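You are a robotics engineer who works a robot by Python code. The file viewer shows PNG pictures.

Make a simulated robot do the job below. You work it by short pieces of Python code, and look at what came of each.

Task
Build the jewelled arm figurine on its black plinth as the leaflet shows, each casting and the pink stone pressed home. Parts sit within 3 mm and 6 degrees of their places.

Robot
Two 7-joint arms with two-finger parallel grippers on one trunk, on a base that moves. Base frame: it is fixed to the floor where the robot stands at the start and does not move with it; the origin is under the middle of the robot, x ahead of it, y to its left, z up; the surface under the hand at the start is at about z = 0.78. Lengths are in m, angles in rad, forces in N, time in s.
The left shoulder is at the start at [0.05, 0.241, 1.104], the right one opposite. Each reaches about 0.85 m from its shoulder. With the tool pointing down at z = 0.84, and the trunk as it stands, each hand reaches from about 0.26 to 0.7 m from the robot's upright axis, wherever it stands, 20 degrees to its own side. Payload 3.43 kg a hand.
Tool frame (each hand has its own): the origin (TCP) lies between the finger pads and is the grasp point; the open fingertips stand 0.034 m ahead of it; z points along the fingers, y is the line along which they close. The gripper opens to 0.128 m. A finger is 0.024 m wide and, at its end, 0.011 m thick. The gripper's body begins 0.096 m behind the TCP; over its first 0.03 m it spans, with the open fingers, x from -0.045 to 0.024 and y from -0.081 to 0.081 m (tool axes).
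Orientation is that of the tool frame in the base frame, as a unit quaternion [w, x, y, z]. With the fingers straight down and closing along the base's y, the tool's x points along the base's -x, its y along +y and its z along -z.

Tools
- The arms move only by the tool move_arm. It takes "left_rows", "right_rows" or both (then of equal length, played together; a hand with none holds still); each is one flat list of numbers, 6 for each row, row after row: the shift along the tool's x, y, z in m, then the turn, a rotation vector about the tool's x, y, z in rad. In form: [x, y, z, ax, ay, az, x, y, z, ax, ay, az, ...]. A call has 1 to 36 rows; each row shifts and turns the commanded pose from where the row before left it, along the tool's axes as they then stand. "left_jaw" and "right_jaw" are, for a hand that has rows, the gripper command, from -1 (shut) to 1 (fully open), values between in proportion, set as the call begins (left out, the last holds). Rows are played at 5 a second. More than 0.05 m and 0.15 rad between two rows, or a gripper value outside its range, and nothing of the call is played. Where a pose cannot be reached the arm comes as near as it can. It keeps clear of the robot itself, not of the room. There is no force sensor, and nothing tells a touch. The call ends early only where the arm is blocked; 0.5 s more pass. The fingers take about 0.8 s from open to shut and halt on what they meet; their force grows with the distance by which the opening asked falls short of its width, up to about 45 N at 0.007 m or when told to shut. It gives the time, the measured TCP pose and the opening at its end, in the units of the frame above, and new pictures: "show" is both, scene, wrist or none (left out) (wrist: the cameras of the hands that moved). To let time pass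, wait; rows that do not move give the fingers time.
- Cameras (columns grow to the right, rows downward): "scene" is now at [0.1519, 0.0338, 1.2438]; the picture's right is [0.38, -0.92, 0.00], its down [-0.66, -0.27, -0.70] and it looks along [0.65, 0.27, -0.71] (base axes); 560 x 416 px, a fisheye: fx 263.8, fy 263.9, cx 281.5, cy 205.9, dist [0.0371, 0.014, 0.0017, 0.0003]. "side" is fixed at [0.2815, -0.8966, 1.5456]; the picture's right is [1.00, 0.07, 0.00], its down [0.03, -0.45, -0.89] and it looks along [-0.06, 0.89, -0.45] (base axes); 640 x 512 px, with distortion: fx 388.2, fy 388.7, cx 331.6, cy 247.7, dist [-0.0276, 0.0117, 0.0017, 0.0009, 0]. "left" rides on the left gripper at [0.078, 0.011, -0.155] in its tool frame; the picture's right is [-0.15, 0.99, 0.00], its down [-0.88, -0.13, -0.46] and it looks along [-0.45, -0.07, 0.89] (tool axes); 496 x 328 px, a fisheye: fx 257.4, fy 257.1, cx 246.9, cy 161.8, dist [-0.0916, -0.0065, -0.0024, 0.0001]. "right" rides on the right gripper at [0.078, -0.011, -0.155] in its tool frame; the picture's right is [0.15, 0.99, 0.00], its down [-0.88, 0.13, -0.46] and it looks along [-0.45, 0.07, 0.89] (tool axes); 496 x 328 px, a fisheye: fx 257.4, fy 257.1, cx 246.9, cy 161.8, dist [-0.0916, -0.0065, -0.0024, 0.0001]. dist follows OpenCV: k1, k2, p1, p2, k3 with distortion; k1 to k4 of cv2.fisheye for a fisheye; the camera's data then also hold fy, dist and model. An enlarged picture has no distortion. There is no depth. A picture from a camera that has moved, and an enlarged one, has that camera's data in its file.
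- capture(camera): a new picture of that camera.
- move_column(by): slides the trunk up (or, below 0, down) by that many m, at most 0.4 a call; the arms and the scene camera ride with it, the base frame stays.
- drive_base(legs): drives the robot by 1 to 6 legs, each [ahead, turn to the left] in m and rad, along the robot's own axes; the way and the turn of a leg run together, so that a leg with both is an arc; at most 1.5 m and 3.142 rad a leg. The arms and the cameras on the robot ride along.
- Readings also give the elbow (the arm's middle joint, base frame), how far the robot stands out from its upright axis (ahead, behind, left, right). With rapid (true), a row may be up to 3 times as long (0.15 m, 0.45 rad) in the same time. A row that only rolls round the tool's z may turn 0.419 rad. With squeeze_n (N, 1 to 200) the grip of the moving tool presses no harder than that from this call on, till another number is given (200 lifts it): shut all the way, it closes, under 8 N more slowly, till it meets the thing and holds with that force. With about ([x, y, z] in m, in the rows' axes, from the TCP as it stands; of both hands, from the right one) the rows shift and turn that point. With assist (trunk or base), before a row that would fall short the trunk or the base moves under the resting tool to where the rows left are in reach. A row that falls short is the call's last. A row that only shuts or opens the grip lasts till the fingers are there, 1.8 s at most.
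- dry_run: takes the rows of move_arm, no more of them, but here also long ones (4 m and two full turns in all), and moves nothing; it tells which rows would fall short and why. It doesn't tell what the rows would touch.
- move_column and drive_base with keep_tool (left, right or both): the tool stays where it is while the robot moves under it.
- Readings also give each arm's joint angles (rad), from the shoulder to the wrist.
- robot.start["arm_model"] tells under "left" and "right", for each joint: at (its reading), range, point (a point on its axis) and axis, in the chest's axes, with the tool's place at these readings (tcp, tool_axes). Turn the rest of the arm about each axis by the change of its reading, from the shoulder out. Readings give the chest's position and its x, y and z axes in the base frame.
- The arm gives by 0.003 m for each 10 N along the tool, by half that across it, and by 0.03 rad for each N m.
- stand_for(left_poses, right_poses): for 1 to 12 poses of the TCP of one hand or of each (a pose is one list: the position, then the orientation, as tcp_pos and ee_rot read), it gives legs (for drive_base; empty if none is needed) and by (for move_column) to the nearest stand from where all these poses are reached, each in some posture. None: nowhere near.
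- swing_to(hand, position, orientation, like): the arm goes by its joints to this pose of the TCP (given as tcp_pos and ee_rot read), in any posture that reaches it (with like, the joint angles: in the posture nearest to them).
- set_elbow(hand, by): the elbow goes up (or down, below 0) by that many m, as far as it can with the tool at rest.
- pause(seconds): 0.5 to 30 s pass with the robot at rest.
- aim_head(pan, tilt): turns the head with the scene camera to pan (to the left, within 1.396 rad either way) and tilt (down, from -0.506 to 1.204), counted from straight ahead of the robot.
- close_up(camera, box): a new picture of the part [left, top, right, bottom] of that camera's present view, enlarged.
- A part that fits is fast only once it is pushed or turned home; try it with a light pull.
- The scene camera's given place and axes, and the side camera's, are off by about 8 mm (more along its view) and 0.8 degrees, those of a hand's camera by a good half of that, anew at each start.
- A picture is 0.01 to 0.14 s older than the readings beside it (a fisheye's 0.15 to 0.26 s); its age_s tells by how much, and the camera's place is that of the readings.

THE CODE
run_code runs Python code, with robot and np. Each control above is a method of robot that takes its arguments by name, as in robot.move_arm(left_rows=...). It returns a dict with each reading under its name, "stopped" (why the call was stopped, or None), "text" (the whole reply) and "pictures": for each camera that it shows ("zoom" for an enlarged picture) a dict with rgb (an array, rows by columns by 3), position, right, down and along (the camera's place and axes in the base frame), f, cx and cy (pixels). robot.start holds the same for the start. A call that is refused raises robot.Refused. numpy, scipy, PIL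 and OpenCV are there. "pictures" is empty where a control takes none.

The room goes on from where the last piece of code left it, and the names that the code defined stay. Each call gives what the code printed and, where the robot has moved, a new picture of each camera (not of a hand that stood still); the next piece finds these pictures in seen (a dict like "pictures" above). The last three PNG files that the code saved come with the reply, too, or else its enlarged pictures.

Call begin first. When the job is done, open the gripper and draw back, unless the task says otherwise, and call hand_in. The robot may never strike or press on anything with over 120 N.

Request:
begin()

```text
The code runs in /workdir/runs/start0.
t: 0.0
left_tcp_pos: [0.358, 0.3646, 1.0548]
left_ee_rot: [-0.001, 0.0, 1.0, 0.0]
left_width: 0.1279
left_joint angles: [-0.159, 2.098, 0.469, 1.927, 2.155, -1.628, 0.543]
left_elbow: [0.0938, 0.5057, 1.262]
right_tcp_pos: [0.4375, -0.0442, 1.1282]
right_ee_rot: [0.0, 0.001, 1.0, 0.0]
right_width: 0.1278
right_joint angles: [1.972, 0.225, -1.286, 1.323, -1.25, 2.011, -1.913]
right_elbow: [0.3315, -0.291, 1.228]
trunk travel left (down, up): [-0.275, 0.126]
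robot x, y, heading: [0.002, -0.0017, 0.001]
stands out: [0.483, 0.28, 0.578, 0.36]
chest position: [0.0003, 0.0002, 1.1044]
chest axes: [[1.0, 0.0, 0.0], [0.0, 1.0, 0.0], [0.0, 0.0, 1.0]]
head pan, tilt: [0.391, 0.789]
at 0 s; pictures: scene, right, left, side
```

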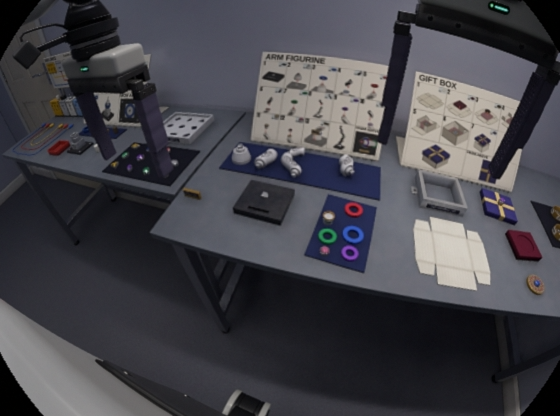

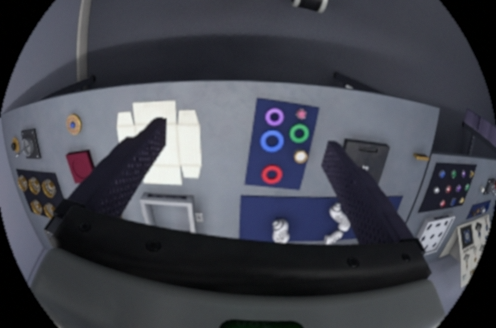

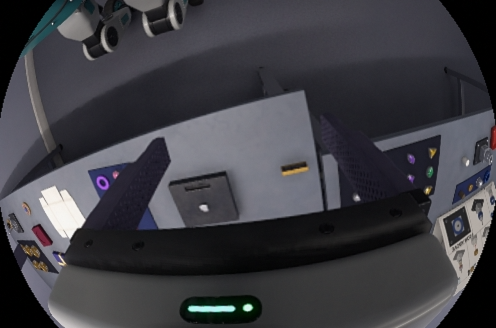

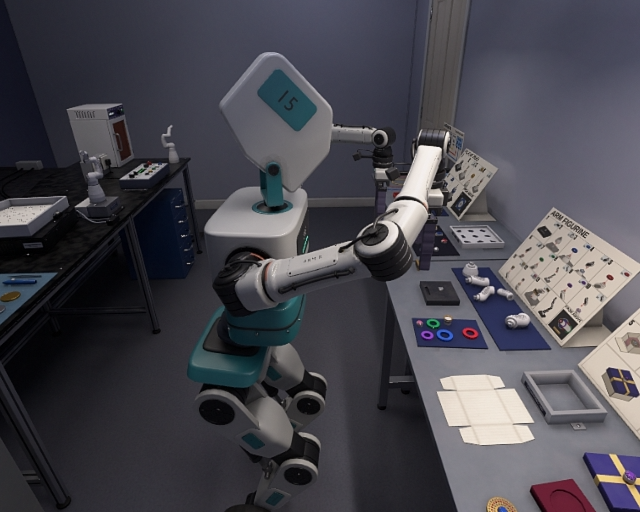

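```python
import pprint
from PIL import Image
print(robot.start.keys())
pprint.pprint(robot.start['arm_model'])
def save(pic,name,scale=1):
    im=Image.fromarray(pic['rgb'])
    if scale!=1: im=im.resize((int(im.width*scale),int(im.height*scale)),Image.LANCZOS)
    im.save(name)
r=robot.close_up(camera='scene',box=[245,45,395,165]); z=r['pictures']['zoom']; print(z['rgb'].shape, {k:v for k,v in z.items() if k!='rgb'}); save(z,'a.png')
r=robot.close_up(camera='side',box=[490,200,640,350]); z=r['pictures']['zoom']; save(z,'b.png')
r=robot.close_up(camera='scene',box=[215,130,395,280]); z=r['pictures']['zoom']; save(z,'c.png')
print({k:v for k,v in robot.start['pictures']['scene'].items() if k!='rgb'})
```

```text
dict_keys(['stopped', 'text', 't', 'left_tcp_pos', 'left_ee_rot', 'left_width', 'left_joint angles', 'left_elbow', 'right_tcp_pos', 'right_ee_rot', 'right_width', 'right_joint angles', 'right_elbow', 'trunk travel left (down, up)', 'robot x, y, heading', 'stands out', 'chest position', 'chest axes', 'head pan, tilt', 'pictures', 'arm_model'])
{'left': {'at': [-0.15795,
                 2.09719,
                 0.46914,
                 1.92649,
                 2.15478,
                 -1.62787,
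                 0.54227],
          'axis': [[0.0, -1.0, 0.0],
                   [0.9875, 0.0, -0.1574],
                   [-0.0791, -0.8647, -0.4961],
                   [0.3251, 0.4481, -0.8328],
                   [-0.8559, 0.514, -0.0575],
                   [-0.5148, -0.8573, -0.0002],
                   [-0.0005, 0.0, 1.0]],
          'point': [[0.05, 0.1767, 0.0],
                    [0.05, 0.2411, 0.0],
                    [0.0574, 0.3216, 0.0461],
                    [0.0934, 0.5047, 0.1587],
                    [0.1836, 0.4699, 0.1752],
                    [0.3582, 0.3651, 0.187],
                    [0.3582, 0.3651, 0.132]],
          'range': [[-1.15192, 2.96706],
                    [-0.40143, 2.56563],
                    [-2.56563, 2.56563],
                    [0.03491, 2.51327],
                    [-2.86234, 2.86234],
                    [-2.00713, 2.00713],
                    [-3.00197, 3.00197]],
          'slides': [False, False, False, False, False, False, False],
          'tcp': [0.3583, 0.3651, -0.049],
          'tool_axes': [[-1.0, -0.0015, -0.0005],
                        [-0.0015, 1.0, 0.0],
                        [0.0005, 0.0, -1.0]]},
 'right': {'at': [1.97275,
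                  0.22497,
                  -1.28596,
                  1.32313,
                  -1.24948,
                  2.00992,
                  -1.91358],
           'axis': [[0.0, -1.0, 0.0],
                    [0.3913, 0.0, -0.9203],
                    [0.8971, -0.223, 0.3814],
                    [-0.4332, -0.2738, 0.8587],
                    [0.3043, 0.8523, 0.4253],
                    [-0.9418, 0.3363, 0.0],
                    [0.0, 0.0001, -1.0]],
           'point': [[0.05, -0.1768, 0.0],
                     [0.05, -0.2412, 0.0],
                     [0.1334, -0.2619, 0.0355],
                     [0.3298, -0.2916, 0.1251],
                     [0.376, -0.2187, 0.1716],
                     [0.4381, -0.0448, 0.2584],
                     [0.4381, -0.0448, 0.2034]],
           'range': [[-1.15192, 2.96706],
                     [-0.40143, 2.56563],
                     [-2.56563, 2.56563],
                     [0.03491, 2.51327],
                     [-2.86234, 2.86234],
                     [-2.00713, 2.00713],
                     [-3.00197, 3.00197]],
           'slides': [False, False, False, False, False, False, False],
           'tcp': [0.4381, -0.0448, 0.0224],
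           'tool_axes': [[-1.0, 0.0001, 0.0],
                         [0.0001, 1.0, 0.0001],
                         [0.0, 0.0001, -1.0]]}}
(560, 560, 3) {'position': array([0.1519, 0.0338, 1.2438]), 'right': array([ 0.3809, -0.9246,  0.    ]), 'down': array([-0.6558, -0.2702, -0.7049]), 'along': array([ 0.6518,  0.2685, -0.7093]), 'f': 834.2, 'cx': 130.5, 'cy': 649.6, 'age_s': 0.246}
{'position': array([0.1519, 0.0338, 1.2438]), 'right': array([ 0.3809, -0.9246,  0.    ]), 'down': array([-0.6558, -0.2702, -0.7049]), 'along': array([ 0.6518,  0.2685, -0.7093]), 'f': 263.8, 'cx': 281.5, 'cy': 205.9, 'fy': 263.9, 'dist': array([0.0371, 0.014 , 0.0017, 0.0003]), 'model': 'fisheye', 'age_s': 0.246}
at 0 s; pictures: a.png, b.png, c.png
```

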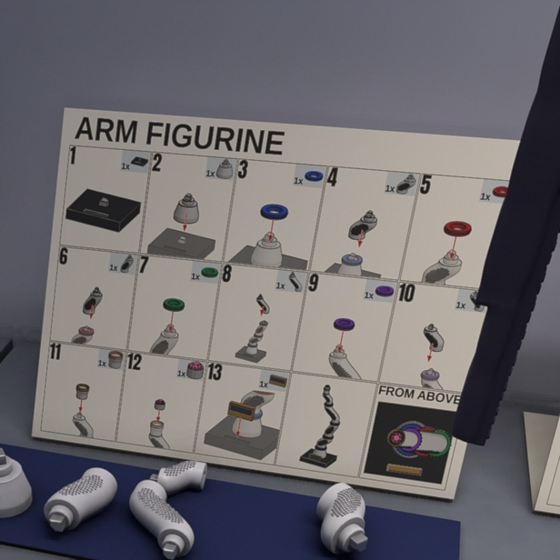

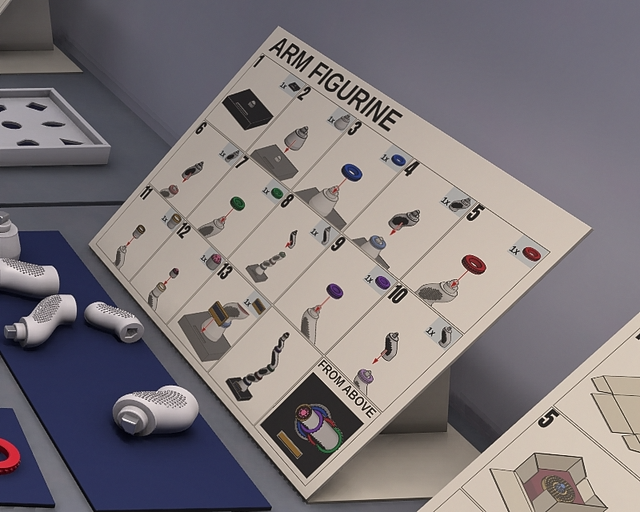

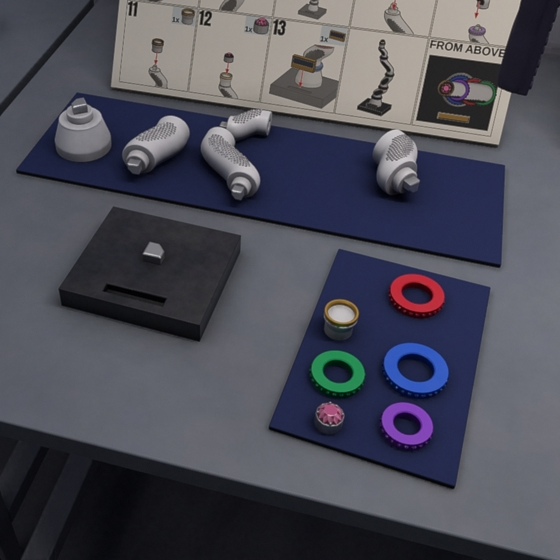

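```python
def zoom(cam,box,name=None):
    z=robot.close_up(camera=cam,box=list(map(float,box)))['pictures']['zoom']
    if name: save(z,name)
    return z
def mosaic(zs,name,cols=2,scale=1):
    ims=[Image.fromarray(z['rgb']) if isinstance(z,dict) else z for z in zs]
    w=max(i.width for i in ims);h=max(i.height for i in ims)
    rows=(len(ims)+cols-1)//cols
    M=Image.new('RGB',(w*cols,h*rows))
    for k,i in enumerate(ims): M.paste(i,((k%cols)*w,(k//cols)*h))
    if scale!=1: M=M.resize((int(M.width*scale),int(M.height*scale)),Image.LANCZOS)
    M.save(name)
zs=[zoom('scene',b) for b in [[255,60,325,130],[320,65,390,135],[248,95,318,165],[315,95,385,165]]]
mosaic(zs,'a.png',scale=1.4)
zs=[zoom('side',b) for b in [[505,205,585,285],[555,230,635,310],[495,250,575,330],[540,275,620,355]]]
mosaic(zs,'b.png',scale=1.3)
```

```text
at 0 s; pictures: a.png, b.png
```

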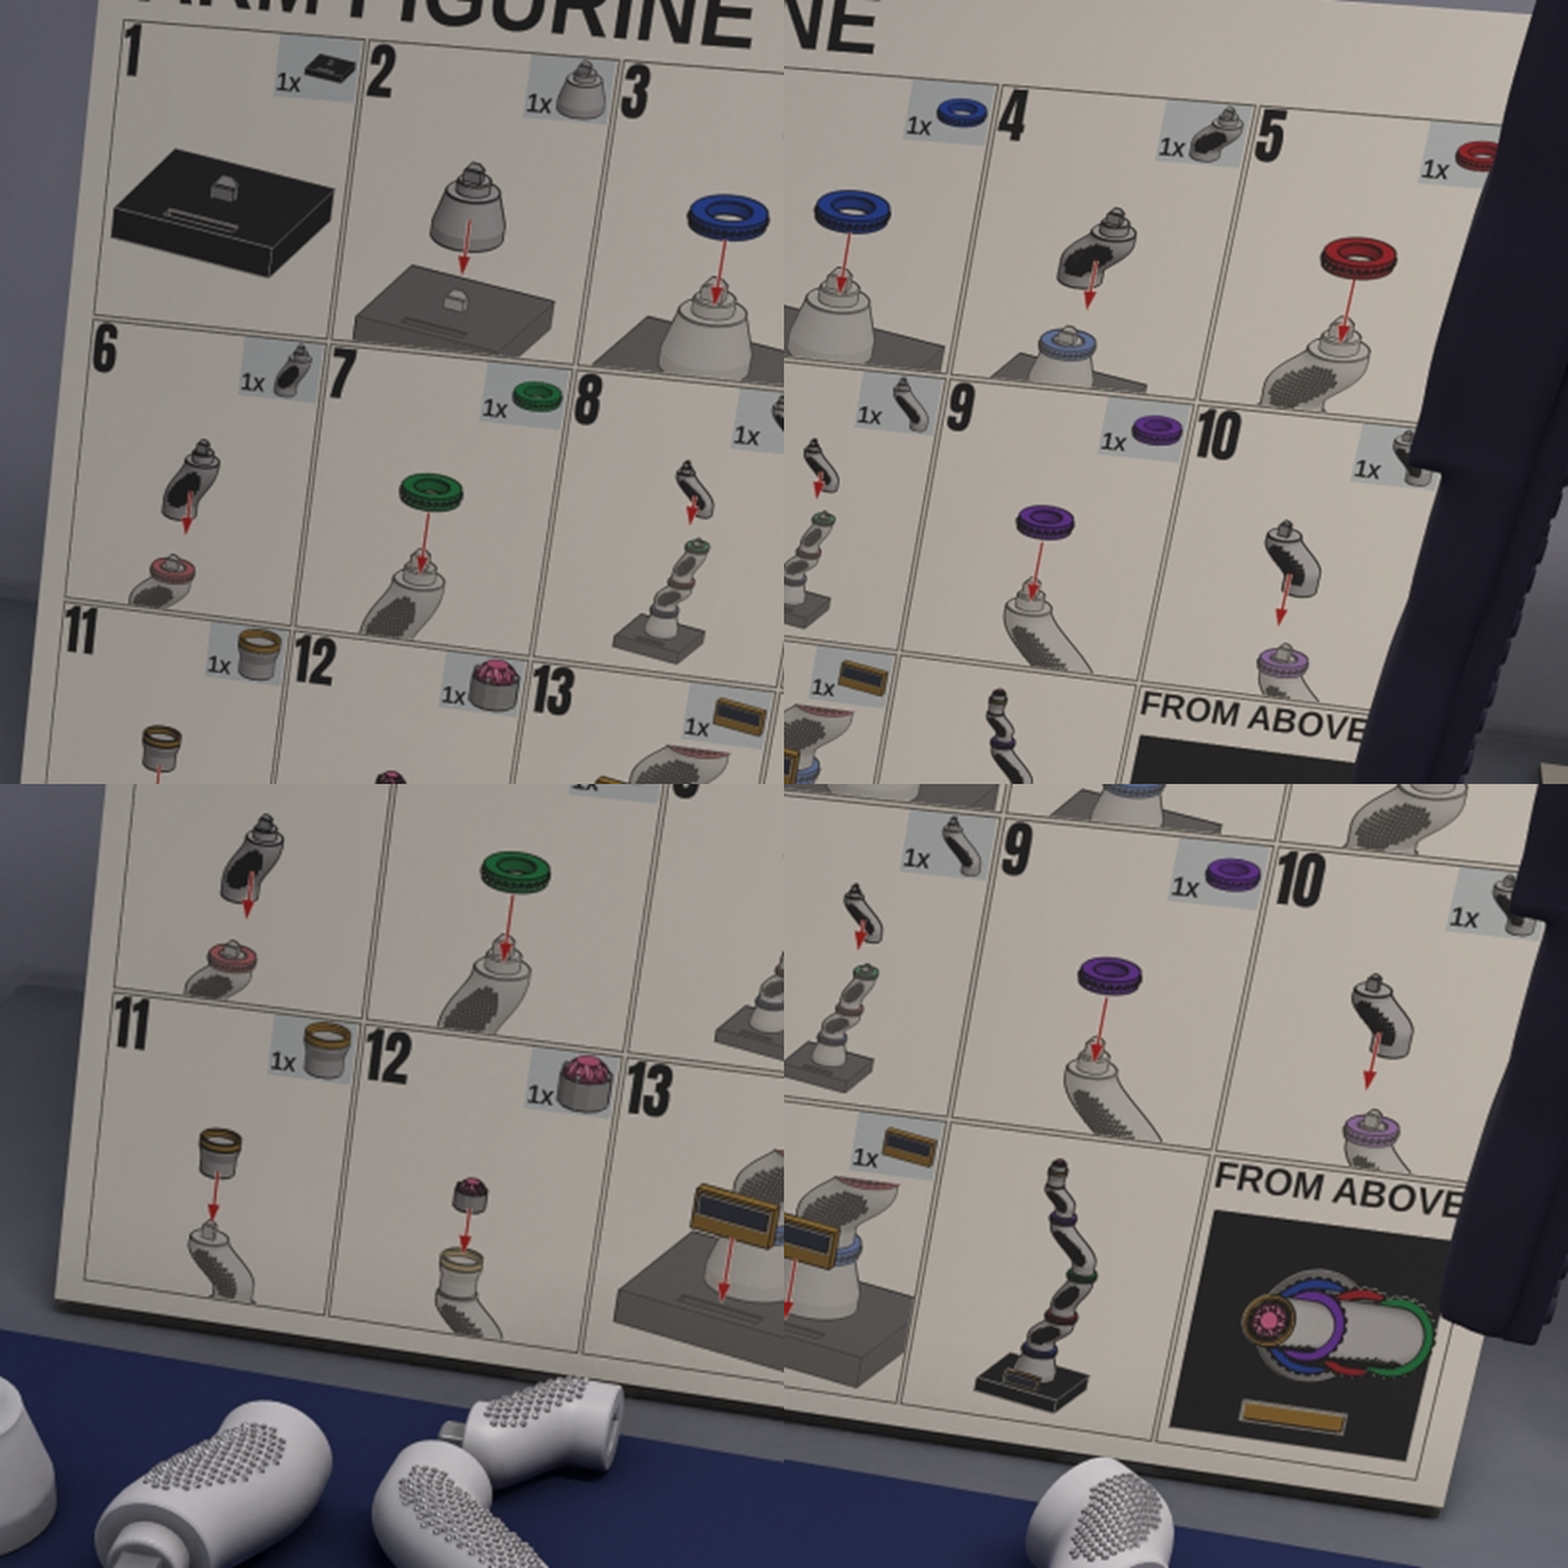

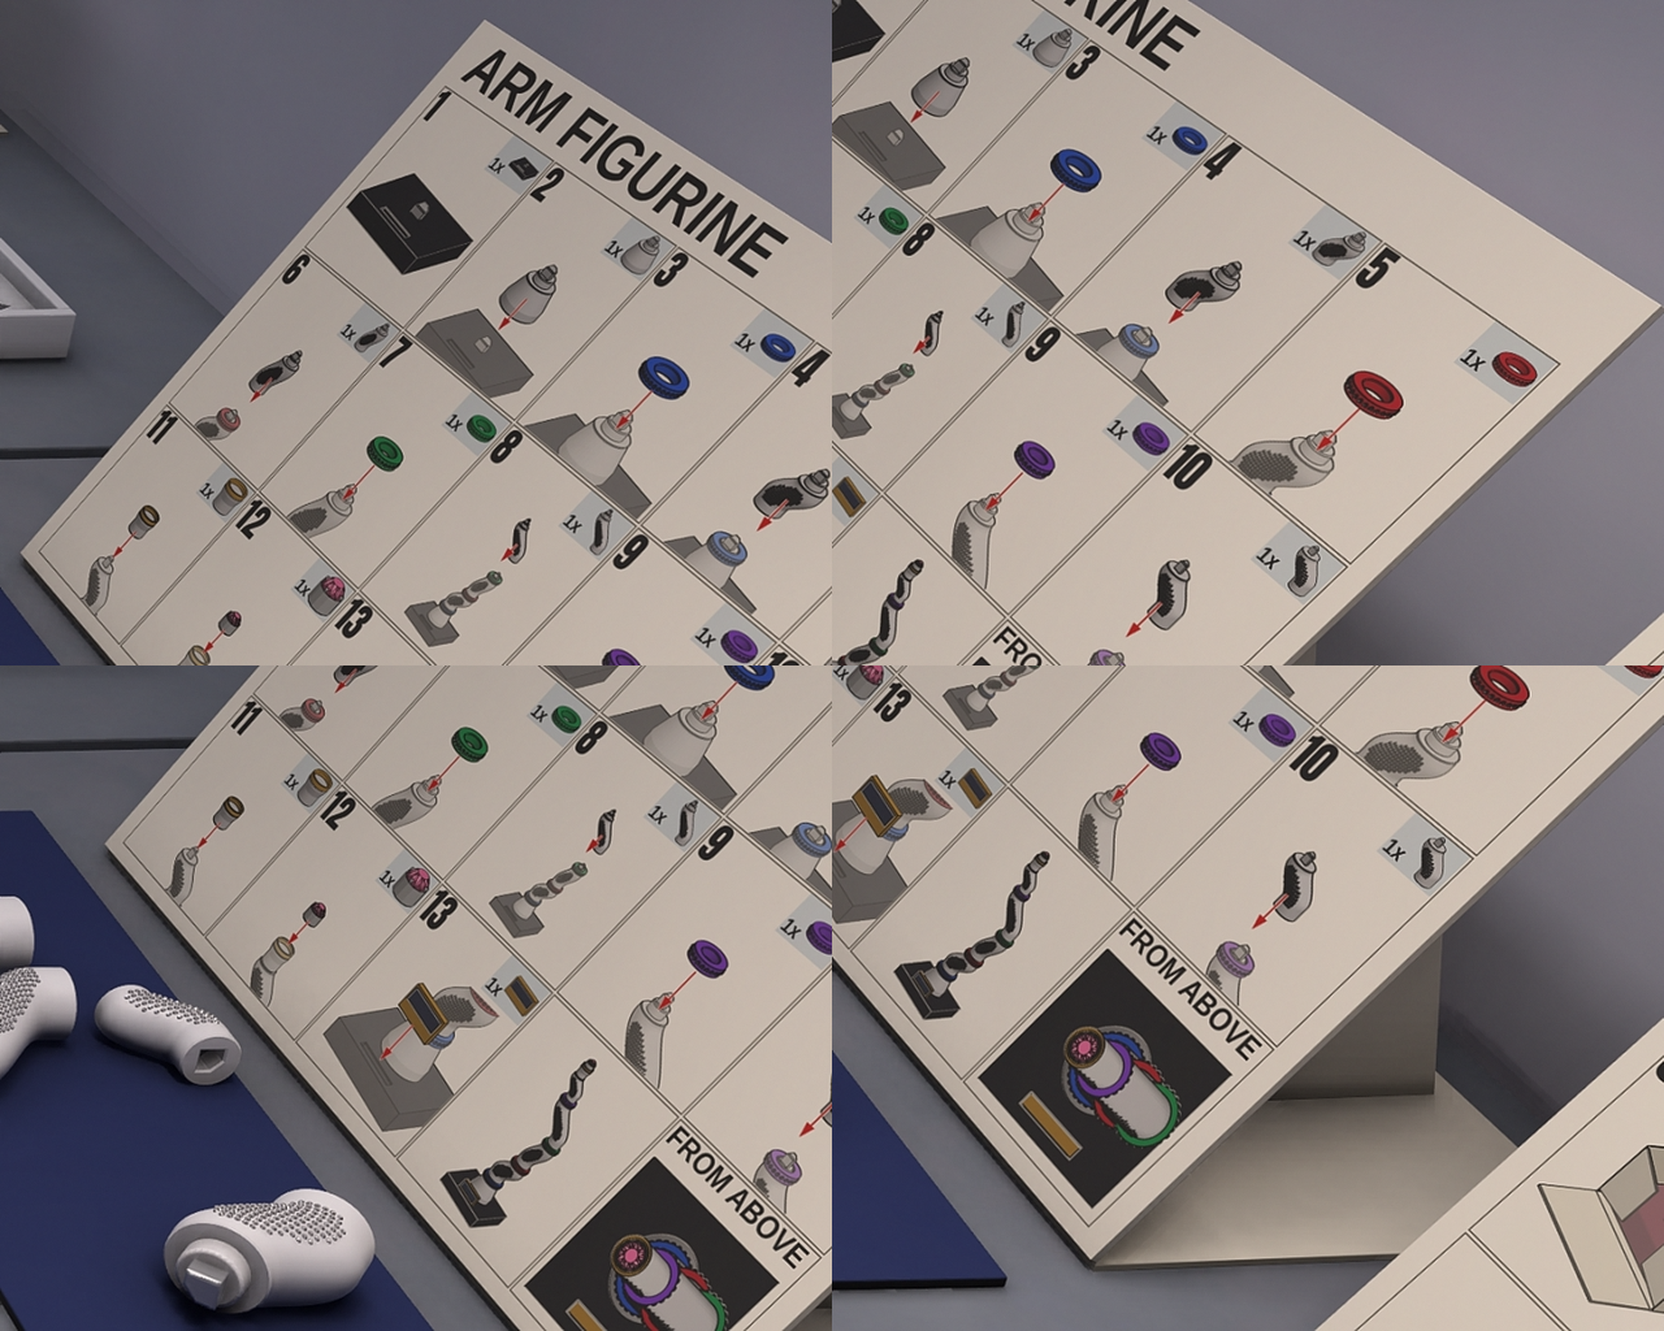

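```python
import time, os
print(os.cpu_count())
zs=[zoom('scene',b) for b in [[225,135,275,185],[265,135,315,185],[230,175,300,235],[305,190,380,270]]]
mosaic(zs,'a.png',scale=1.2)
zs=[zoom('side',b) for b in [[455,255,515,315],[490,300,540,345],[410,270,470,315],[410,305,490,355]]]
mosaic(zs,'b.png',scale=1.1)
zs=[zoom('left',b) for b in [[160,160,245,235],[270,150,320,190]]]+[zoom('right',b) for b in [[245,95,325,195],[260,195,370,255]]]
mosaic(zs,'c.png',scale=1.2)
for z in zs: print(z['rgb'].shape,{k:v for k,v in z.items() if k!='rgb'})
```

```text
2
(496, 496, 3) {'position': array([0.2809, 0.3766, 1.21  ]), 'right': array([ 0.1445,  0.9895, -0.0022]), 'down': array([ 0.8802, -0.1274,  0.4571]), 'along': array([ 0.452 , -0.068 , -0.8894]), 'f': 1370.1, 'cx': 506.1, 'cy': 39.7, 'age_s': 0.176}
(496, 496, 3) {'position': array([0.2809, 0.3766, 1.21  ]), 'right': array([ 0.1445,  0.9895, -0.0022]), 'down': array([ 0.8802, -0.1274,  0.4571]), 'along': array([ 0.452 , -0.068 , -0.8894]), 'f': 1850.3, 'cx': -109.0, 'cy': 186.5, 'age_s': 0.176}
(496, 496, 3) {'position': array([ 0.3609, -0.0566,  1.2808]), 'right': array([-0.1462,  0.9892,  0.0021]), 'down': array([0.8805, 0.1292, 0.456 ]), 'along': array([ 0.4508,  0.0685, -0.89  ]), 'f': 1195.0, 'cx': 57.4, 'cy': 334.0, 'age_s': 0.209}
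(496, 496, 3) {'position': array([ 0.3609, -0.0566,  1.2808]), 'right': array([-0.1462,  0.9892,  0.0021]), 'down': array([0.8805, 0.1292, 0.456 ]), 'along': array([ 0.4508,  0.0685, -0.89  ]), 'f': 951.7, 'cx': -49.0, 'cy': -20.8, 'age_s': 0.209}
at 0 s; pictures: a.png, b.png, c.png
```

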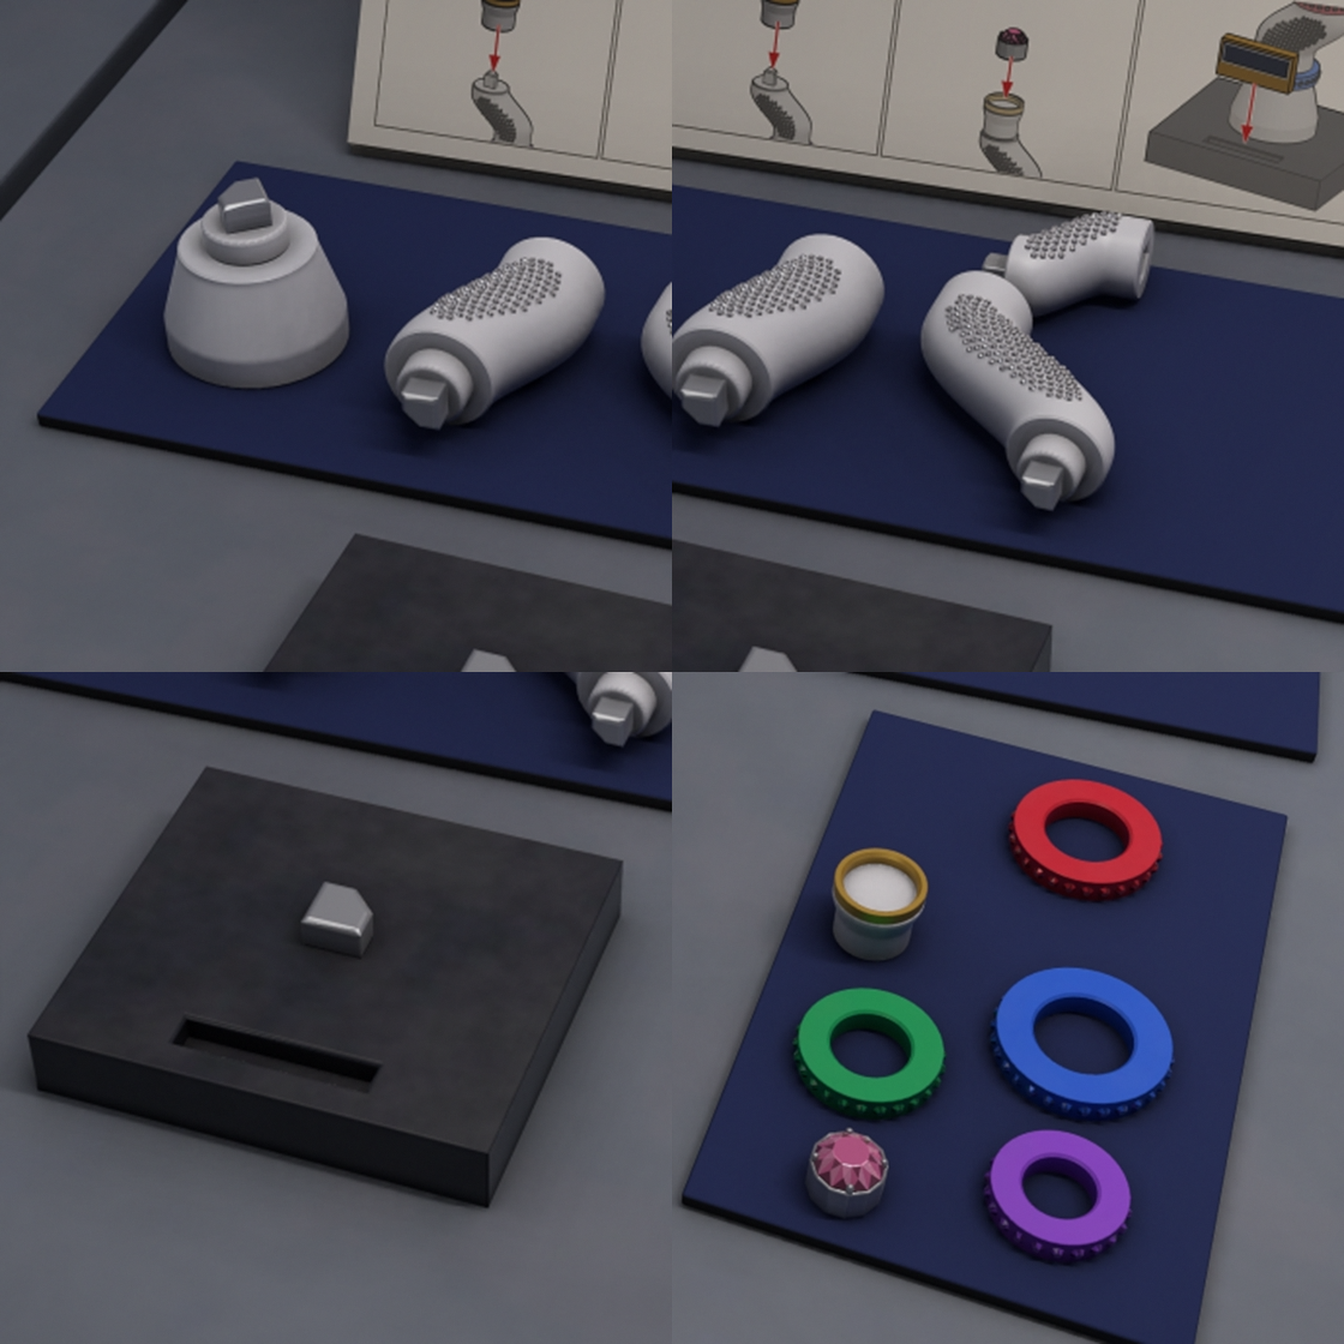

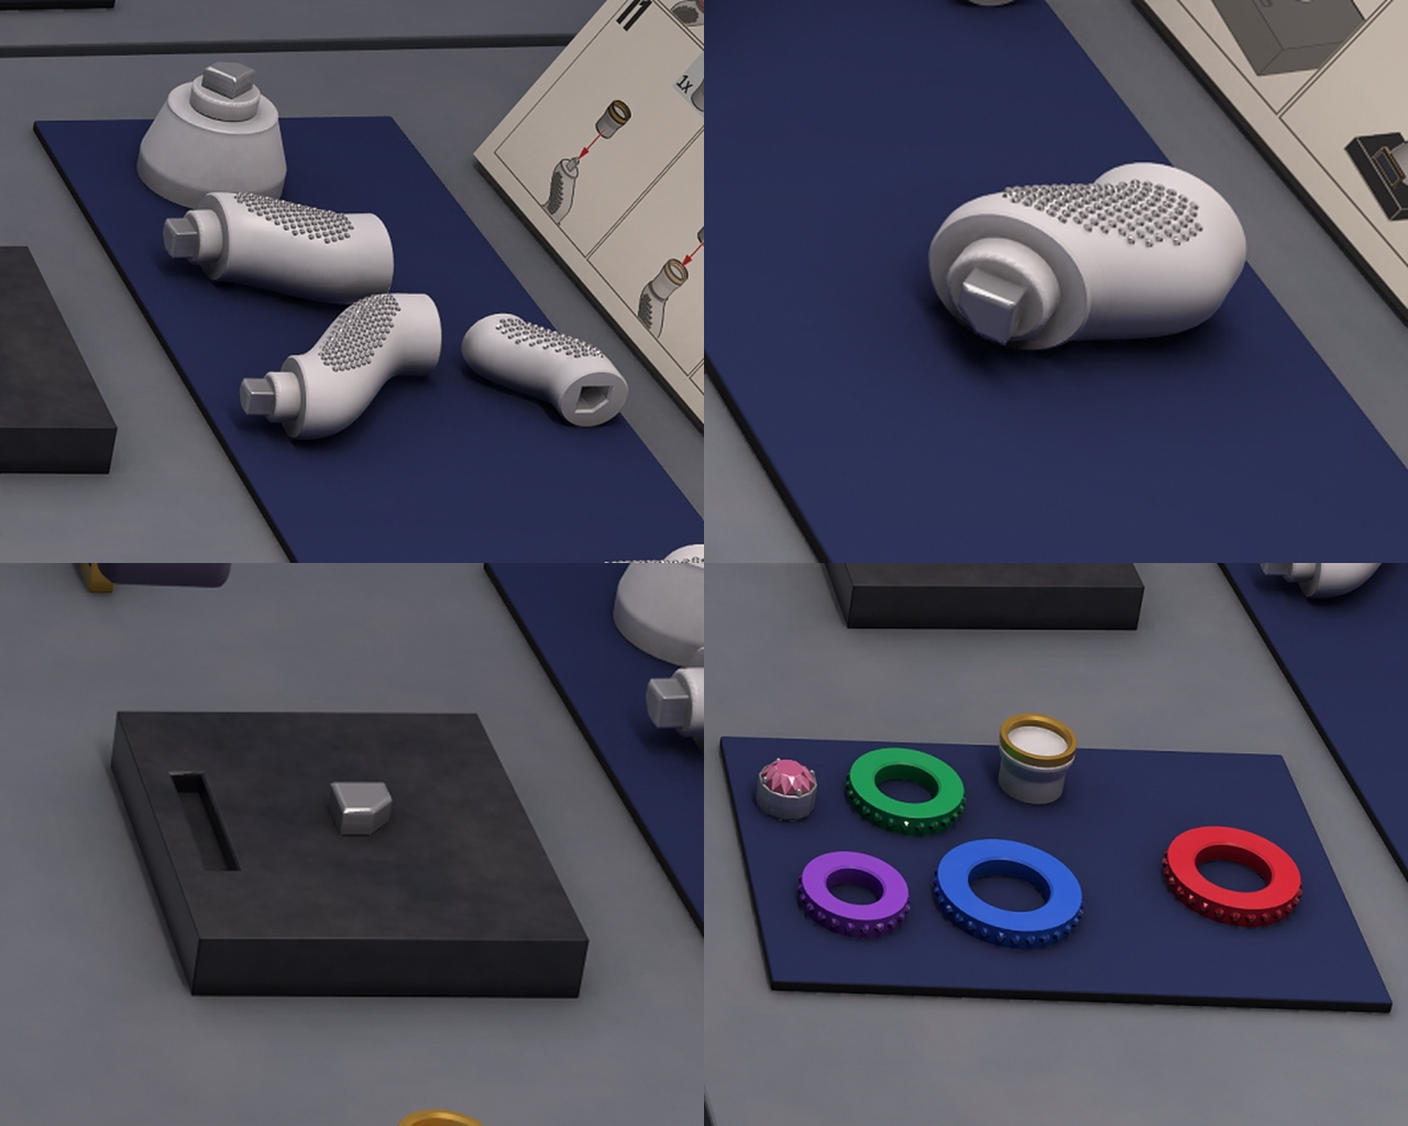

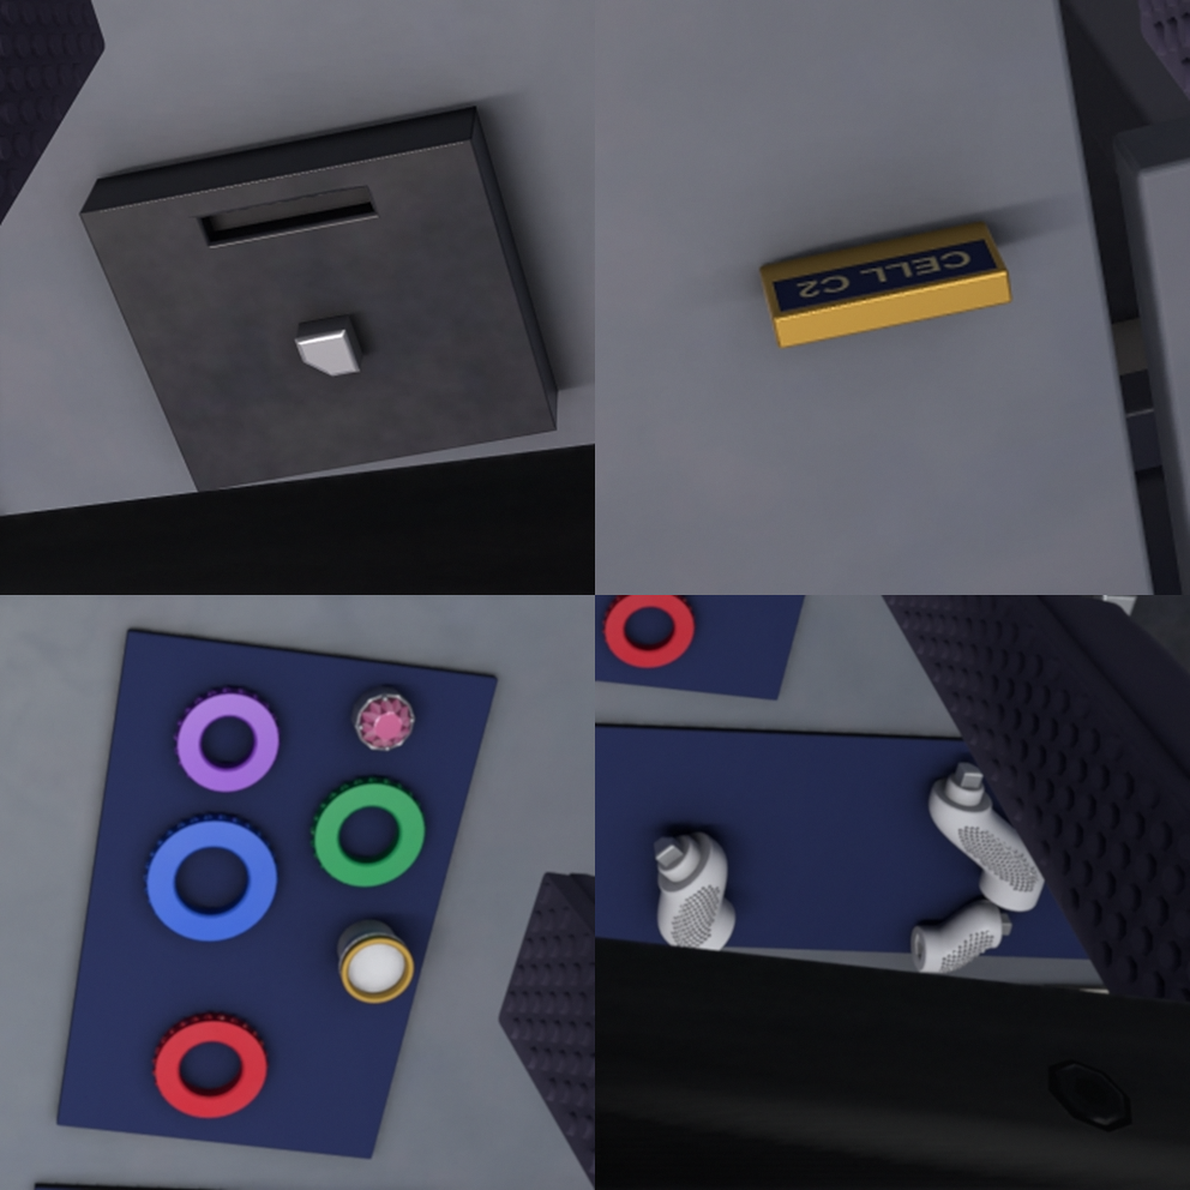

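```python
lib = r'''
import numpy as np, cv2, pickle, time
from PIL import Image, ImageDraw
from scipy.spatial.transform import Rotation as Rot
from scipy.optimize import least_squares
np.set_printoptions(precision=4,suppress=True,linewidth=150)
A=lambda *a: np.array(a[0] if len(a)==1 else a,float)
def unit(v): v=np.asarray(v,float); return v/np.linalg.norm(v,axis=-1,keepdims=True)
def q2R(q): return Rot.from_quat([q[1],q[2],q[3],q[0]]).as_matrix()
def R2q(R): q=Rot.from_matrix(R).as_quat(); return [float(q[3]),float(q[0]),float(q[1]),float(q[2])]
def rv(v): return Rot.from_rotvec(np.asarray(v,float)).as_matrix()
def lv(R): return Rot.from_matrix(R).as_rotvec()
def Rx(d): return rv([np.radians(d),0,0])
def Ry(d): return rv([0,np.radians(d),0])
def Rz(d): return rv([0,0,np.radians(d)])
def T_(R,p): T=np.eye(4); T[:3,:3]=R; T[:3,3]=p; return T
def inv(T): return T_(T[:3,:3].T,-T[:3,:3].T@T[:3,3])
def V2T(v): return T_(rv(v[3:6]),v[:3])
def T2V(T): return np.r_[T[:3,3],lv(T[:3,:3])]
def tf(T,P): return np.asarray(P,float)@T[:3,:3].T+T[:3,3]
def orth(R): u,s,vt=np.linalg.svd(R); return u@vt
def camT(p): return T_(orth(np.c_[p['right'],p['down'],p['along']]),p['position'])
def pix2dir(p,uv):
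    uv=np.atleast_2d(np.asarray(uv,float))
    K=np.array([[p['f'],0,p['cx']],[0,p.get('fy',p['f']),p['cy']],[0,0,1.]])
    if p.get('model')=='fisheye':
        n=cv2.fisheye.undistortPoints(uv[:,None,:].copy(),K,np.asarray(p['dist'],float))[:,0]
    elif 'dist' in p:
        n=cv2.undistortPoints(uv[:,None,:].copy(),K,np.asarray(p['dist'],float))[:,0]
    else: n=(uv-[p['cx'],p['cy']])/p['f']
    return unit(np.c_[n,np.ones(len(n))])
def projc(p,Pc):
    Pc=np.atleast_2d(Pc); n=Pc[:,:2]/Pc[:,2:3]
    if p.get('model')=='fisheye':
        r=np.linalg.norm(Pc[:,:2],axis=1)+1e-12; th=np.arctan2(r,Pc[:,2]); k=p['dist']
        td=th*(1+k[0]*th**2+k[1]*th**4+k[2]*th**6+k[3]*th**8); n=Pc[:,:2]*(td/r)[:,None]
    elif 'dist' in p:
        k1,k2,p1,p2,k3=p['dist']; x,y=n.T; r2=x*x+y*y; c=1+k1*r2+k2*r2**2+k3*r2**3
        n=np.c_[x*c+2*p1*x*y+p2*(r2+2*x*x), y*c+p1*(r2+2*y*y)+2*p2*x*y]
    return n*[p['f'],p.get('fy',p['f'])]+[p['cx'],p['cy']]
def PT(p): return p['T'] if 'T' in p else camT(p)
def proj(p,P): return projc(p,tf(inv(PT(p)),np.atleast_2d(P)))
def ray(p,uv): T=PT(p); return T[:3,3],pix2dir(p,uv)@T[:3,:3].T
def onz(p,uv,z):
    o,d=ray(p,uv); return o+d*((z-o[2])/d[:,2:3])
def tri(obs):
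    M=np.zeros((3,3));b=np.zeros(3);rs=[]
    for p,uv in obs:
        o,d=ray(p,uv); d=d[0]; N=np.eye(3)-np.outer(d,d); M+=N; b+=N@o; rs.append((o,N))
    X=np.linalg.solve(M,b); return X,np.array([np.linalg.norm(N@(X-o)) for o,N in rs])
'''
open('lib1.py','w').write(lib); exec(lib)
S=robot.start['pictures']
for n,a,b in [('plinth peg',(265,193),(440,288.5)),('base peg',(240,146),(471,263.5)),('blue',(353,234),(445,334)),('red',(354,208),(471,332.5)),('stone',(324.5,250),(419,322.5)),('leaf TL',(262,52),(554,208)),('leaf BL',(251,142),(498,270)),('leaf BR',(380,161),(560,347)),('c4 peg',(349,171),(508,323))]:
    print(n,*tri([(S['scene'],a),(S['side'],b)]))
print(onz(S['scene'],[(150,233),(560,315),(192,195),(265,158),(291,162),(297,151),(346,163),(329,218),(327,236),(350,253)],0.78))
print(onz(S['side'],[(593,268)],1.0))
print(robot.start['text'][:200]); print(robot.start['left_ee_rot'],robot.start['left_tcp_pos'])
```

```text
plinth peg [0.5742 0.2511 0.8182] [0.0045 0.0045]
base peg [0.7118 0.396  0.8392] [0.0058 0.0058]
blue [0.5476 0.0257 0.8015] [0.0077 0.0077]
red [0.628  0.0397 0.8005] [0.0065 0.0065]
stone [0.4784 0.0726 0.8055] [0.0063 0.0063]
leaf TL [0.9885 0.4509 1.0473] [0.0047 0.0047]
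leaf BL [0.8243 0.4234 0.792 ] [0.0138 0.0138]
leaf BR [ 0.8711 -0.0006  0.7938] [0.0056 0.0056]
c4 peg [0.7485 0.0793 0.8128] [0.0039 0.0039]
[[ 0.3717  0.4681  0.78  ]
 [ 0.4918 -0.5462  0.78  ]
 [ 0.5248  0.447   0.78  ]
 [ 0.7501  0.3349  0.78  ]
 [ 0.7606  0.2537  0.78  ]
 [ 0.8244  0.2575  0.78  ]
 [ 0.8235  0.0977  0.78  ]
 [ 0.5837  0.0887  0.78  ]
 [ 0.5288  0.0782  0.78  ]
 [ 0.5019  0.018   0.78  ]]
[[0.9616 0.1079 1.    ]]
t: 0.0
left_tcp_pos: [0.358, 0.3646, 1.0548]
left_ee_rot: [-0.001, 0.0, 1.0, 0.0]
left_width: 0.1279
left_joint angles: [-0.159, 2.098, 0.469, 1.927, 2.155, -1.628, 0.543]
left_elbow: [0.0938, 0.5057,
[-0.001, 0.0, 1.0, 0.0] [0.358, 0.3646, 1.0548]
at 0 s; pictures: none, as the robot has not moved
```

```python
lib2 = r'''
AM=robot.start['arm_model']
ST={'last':robot.start,'cmd':{}}
def meas(h,r=None):
    r=r or ST['last']; return T_(q2R(r[h+'_ee_rot']),r[h+'_tcp_pos'])
def upd(r):
    if 'left_tcp_pos' in r: ST['last']=r
    if r.get('stopped'): print('STOPPED:',r['stopped'])
    return r
def chestT(r=None):
    r=r or ST['last']; return T_(orth(np.array(r['chest axes']).T),r['chest position'])
def fk(h,q,C=None):
    m=AM[h]; T=np.eye(4) if C is None else C.copy(); pts=[];ax=[]
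    for a,p,q0,qq in zip(m['axis'],m['point'],m['at'],q):
        a=unit(a);p=A(p); pts.append(tf(T,p)); ax.append(T[:3,:3]@a); R=rv(a*(qq-q0)); T=T@T_(R,p-R@p)
    return T@T_(orth(np.array(m['tool_axes']).T),m['tcp']),np.array(pts),np.array(ax)
def ik(h,T,q0,C,it=100,wreg=0.0):
    rg=np.array(AM[h]['range']); q=np.array(q0,float)
    for i in range(it):
        Tc,pts,ax=fk(h,q,C); e=np.r_[T[:3,3]-Tc[:3,3],0.3*lv(T[:3,:3]@Tc[:3,:3].T)]
        if np.linalg.norm(e)<1e-5: break
        J=np.r_[np.cross(ax,Tc[:3,3]-pts).T,0.3*ax.T]
        fr=np.ones(7)
        for k in range(3):
            Jf=J*fr; dq=Jf.T@np.linalg.solve(Jf@Jf.T+1e-4*np.eye(6),e)
            bad=((q<=rg[:,0]+0.031)&(dq<0))|((q>=rg[:,1]-0.031)&(dq>0))
            if not bad.any(): break
            fr[bad]=0
        dq*=min(1,0.3/(np.abs(dq).max()+1e-9)); q=np.clip(q+dq,rg[:,0]+0.03,rg[:,1]-0.03)
    return q,np.linalg.norm(e)
def interp(T0,T1,step,rot,n=None):
    w=lv(T0[:3,:3].T@T1[:3,:3]); d=T1[:3,3]-T0[:3,3]
    n=n or max(1,int(np.ceil(max(np.linalg.norm(d)/step,np.linalg.norm(w)/rot)-1e-9)))
    return [T_(T0[:3,:3]@rv(w*k/n),T0[:3,3]+d*k/n) for k in range(1,n+1)]
def rows_of(T0,Ts):
    out=[]
    for T in Ts: out.append(T2V(inv(T0)@T)); T0=T
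    return np.array(out)
def cmd(h):
    if h not in ST['cmd']: ST['cmd'][h]=meas(h)
    return ST['cmd'][h]
def path(h,Ts,step=0.03,rot=0.12,T0=None):
    if isinstance(Ts,np.ndarray) and Ts.ndim==2: Ts=[Ts]
    T0=cmd(h) if T0 is None else T0; P=[]
    for T in Ts: P+=interp(T0,T,step,rot); T0=T
    return P
def err(h):
    m=meas(h);c=cmd(h); return np.r_[(m[:3,3]-c[:3,3])*1000,np.degrees(lv(m[:3,:3]@c[:3,:3].T))]
def go(h,Ts,step=0.03,rot=0.12,jaw=None,quiet=False,**kw):
    P=path(h,Ts,step,rot)
    for i in range(0,len(P),36):
        Q=P[i:i+36]; a={h+'_rows':rows_of(cmd(h),Q).ravel().tolist()}
        if jaw is not None: a[h+'_jaw']=float(jaw)
        r=upd(robot.move_arm(**a,**kw)); ST['cmd'][h]=Q[-1]; e=err(h)
        if r['stopped'] or np.linalg.norm(e[:3])>15 or np.linalg.norm(e[3:])>4:
            print(r['text']); ST['cmd'][h]=meas(h); raise RuntimeError('move fell short %s'%e)
    if not quiet: print(h,'at',meas(h)[:3,3],'err',e.round(2),'w',r[h+'_width'])
    return r
def dry(h,Ts,T0=None):
    if isinstance(Ts,np.ndarray) and Ts.ndim==2: Ts=[Ts]
    r=robot.dry_run(**{h+'_rows':rows_of(cmd(h),Ts).ravel().tolist()}); return r
def shift(h,d,w=None,about=None):
    T=cmd(h).copy()
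    if w is not None:
        R=rv(np.radians(w)); c=T[:3,3].copy() if about is None else A(about); T=T_(R,c-R@c)@T
    T[:3,3]+=d; return T
def jawv(w): return float(np.clip(w/0.128*2-1,-1,1))
def grip(h,w,n=5,**kw):
    r=upd(robot.move_arm(**{h+'_rows':[0.]*6*n,h+'_jaw':jawv(w)},**kw)); print(h,'width',r[h+'_width'],'err',err(h).round(2)); return r
def swing(h,T,like=None):
    a={} if like is None else {'like':[float(x) for x in like]}
    r=upd(robot.swing_to(hand=h,position=T[:3,3].tolist(),orientation=R2q(T[:3,:3]),**a)); ST['cmd'][h]=T.copy(); print(h,'swung; err',err(h).round(2),'q',r[h+'_joint angles']); return r
def toolR(z,x):
    z=unit(z); x=unit(A(x)-z*np.dot(x,z)); return np.c_[x,np.cross(z,x),z]
DOWN=toolR([0,0,-1],[-1,0,0])
HE0={h:inv(meas(h,robot.start))@camT(robot.start['pictures'][h]) for h in ('left','right')}
def lookT(h,P,d,r,up,el=12):
    # camera at P - r*d ; the picture's up is toward 'up'; target el degrees above picture centre
    d=unit(d); u=unit(A(up)-d*np.dot(up,d)); Rc=np.c_[np.cross(-u,d),-u,d]@Rx(-el)
    Tc=T_(Rc,A(P)-r*d); 
    Hn=HE0[h].copy(); 
    return Tc@inv(Hn)
'''
open('lib2.py','w').write(lib2); exec(lib2)
for h in HE0: print(HE0[h]); print(fk(h,robot.start[h+'_joint angles'],chestT())[0])
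T=lookT('right',[0.56,0.08,0.79],[0.35,0.1,-1],0.32,[-1,0,0]); print(T)
r=dry('right',T); print(r.keys()); print(r['text'])
```

```text
[[-0.1445 -0.8793 -0.4538  0.0774]
 [ 0.9895 -0.1275 -0.068   0.012 ]
 [ 0.0019 -0.4589  0.8885 -0.155 ]
 [ 0.      0.      0.      1.    ]]
[[-1.     -0.0017 -0.0011  0.3584]
 [-0.0017  1.      0.0009  0.3652]
 [ 0.0011  0.0009 -1.      1.0551]
 [ 0.      0.      0.      1.    ]]
[[ 0.1482 -0.8803 -0.4507  0.0766]
 [ 0.989   0.131   0.0694 -0.0126]
 [-0.0021 -0.456   0.89   -0.1526]
 [ 0.      0.      0.      1.    ]]
[[-1.      0.0011 -0.0007  0.4385]
 [ 0.0011  1.     -0.001  -0.0449]
 [ 0.0007 -0.001  -1.      1.1265]
 [ 0.      0.      0.      1.    ]]
[[-0.9864  0.148   0.071   0.543 ]
 [ 0.1545  0.9832  0.0972  0.0653]
 [-0.0554  0.1068 -0.9927  0.9448]
 [ 0.      0.      0.      1.    ]]
dict_keys(['stopped', 'text', 'every row is in reach', 'pictures'])
every row is in reach
at 0 s; pictures: scene, side
```

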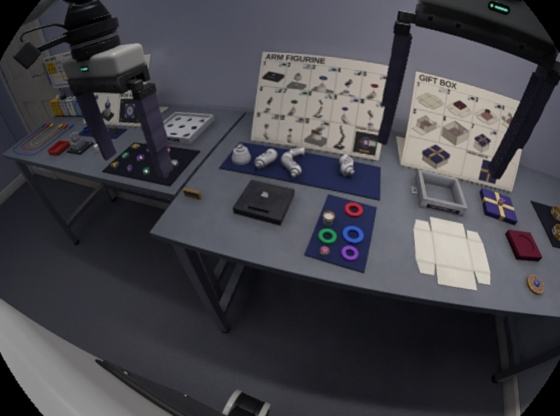

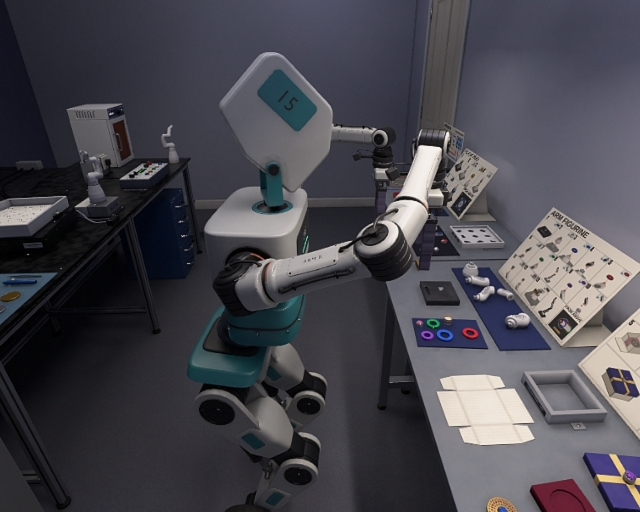

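```python
r=go('right',T,show='wrist')
def rep(h,r):
    p=r['pictures'][h]; m=meas(h,r); F=fk(h,r[h+'_joint angles'],chestT(r))[0]
    print('meas->cam',T2V(inv(m)@camT(p)),'\nfk->cam  ',T2V(inv(F)@camT(p)),'\ncmd->cam ',T2V(inv(cmd(h))@camT(p)))
rep('right',r)
print(r['text'])
for i in range(3):
    r2=robot.capture(camera='right'); print(r2.keys(), r2['pictures']['right']['position'])
r2=upd(robot.pause(seconds=1)); print(r2['right_tcp_pos'],r2['right_ee_rot'])
r2=upd(robot.move_arm(right_rows=[0]*6,show='wrist')); print(r2['right_tcp_pos'],r2['right_ee_rot']); rep('right',r2)
t=time.time(); z=zoom('right',[190,40,330,180],'a.png'); print(time.time()-t, z['f'])
t=time.time(); z=zoom('right',[230,60,290,120],'b.png'); print(time.time()-t, z['f'])
```

```text
right at [0.5437 0.0662 0.9446] err [ 0.71  0.93 -0.19 -0.01  0.2   0.  ] w 0.1278
meas->cam [ 0.077  -0.0129 -0.1519 -0.3888 -0.3363  1.3937] 
fk->cam   [ 0.0775 -0.0127 -0.1527 -0.3906 -0.3365  1.3952] 
cmd->cam  [ 0.0759 -0.0117 -0.1519 -0.3857 -0.334   1.3944]
t: 2.2
left_tcp_pos: [0.3579, 0.3645, 1.055]
left_ee_rot: [-0.001, 0.0, 1.0, 0.0]
left_width: 0.1279
left_joint angles: [-0.159, 2.096, 0.469, 1.927, 2.154, -1.627, 0.543]
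left_elbow: [0.0922, 0.5054, 1.2597]
right_tcp_pos: [0.5437, 0.0662, 0.9446]
right_ee_rot: [0.03, 0.076, 0.995, 0.051]
right_width: 0.1278
right_joint angles: [1.761, -0.068, -1.644, 0.946, -1.372, 1.496, -1.979]
right_elbow: [0.3521, -0.1973, 1.1611]
right joints allow a turn about the tool's z of: [5.061, -1.047]
trunk travel left (down, up): [-0.275, 0.126]
robot x, y, heading: [0.002, -0.0017, 0.001]
stands out: [0.584, 0.28, 0.578, 0.295]
chest position: [0.0002, 0.0001, 1.1047]
chest axes: [[1.0, 0.0, 0.0001], [0.0, 1.0, 0.0001], [-0.0001, -0.0001, 1.0]]
head pan, tilt: [0.391, 0.789]
dict_keys(['stopped', 'text', 'taken', 'pictures']) [0.4556 0.0507 1.0901]
dict_keys(['stopped', 'text', 'taken', 'pictures']) [0.4556 0.0507 1.0901]
dict_keys(['stopped', 'text', 'taken', 'pictures']) [0.4556 0.0507 1.0901]
[0.5437, 0.0661, 0.9446] [0.031, 0.076, 0.995, 0.052]
[0.5437, 0.0661, 0.9446] [0.031, 0.076, 0.995, 0.052]
meas->cam [ 0.0778 -0.0117 -0.1534 -0.3875 -0.3346  1.3927] 
fk->cam   [ 0.0787 -0.0116 -0.1544 -0.3884 -0.3341  1.3943] 
cmd->cam  [ 0.077  -0.011  -0.1532 -0.3875 -0.3323  1.3935]
1.2943897247314453 785.7
1.5411310195922852 1850.3
at 4 s; pictures: scene, right, side, a.png, b.png
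```

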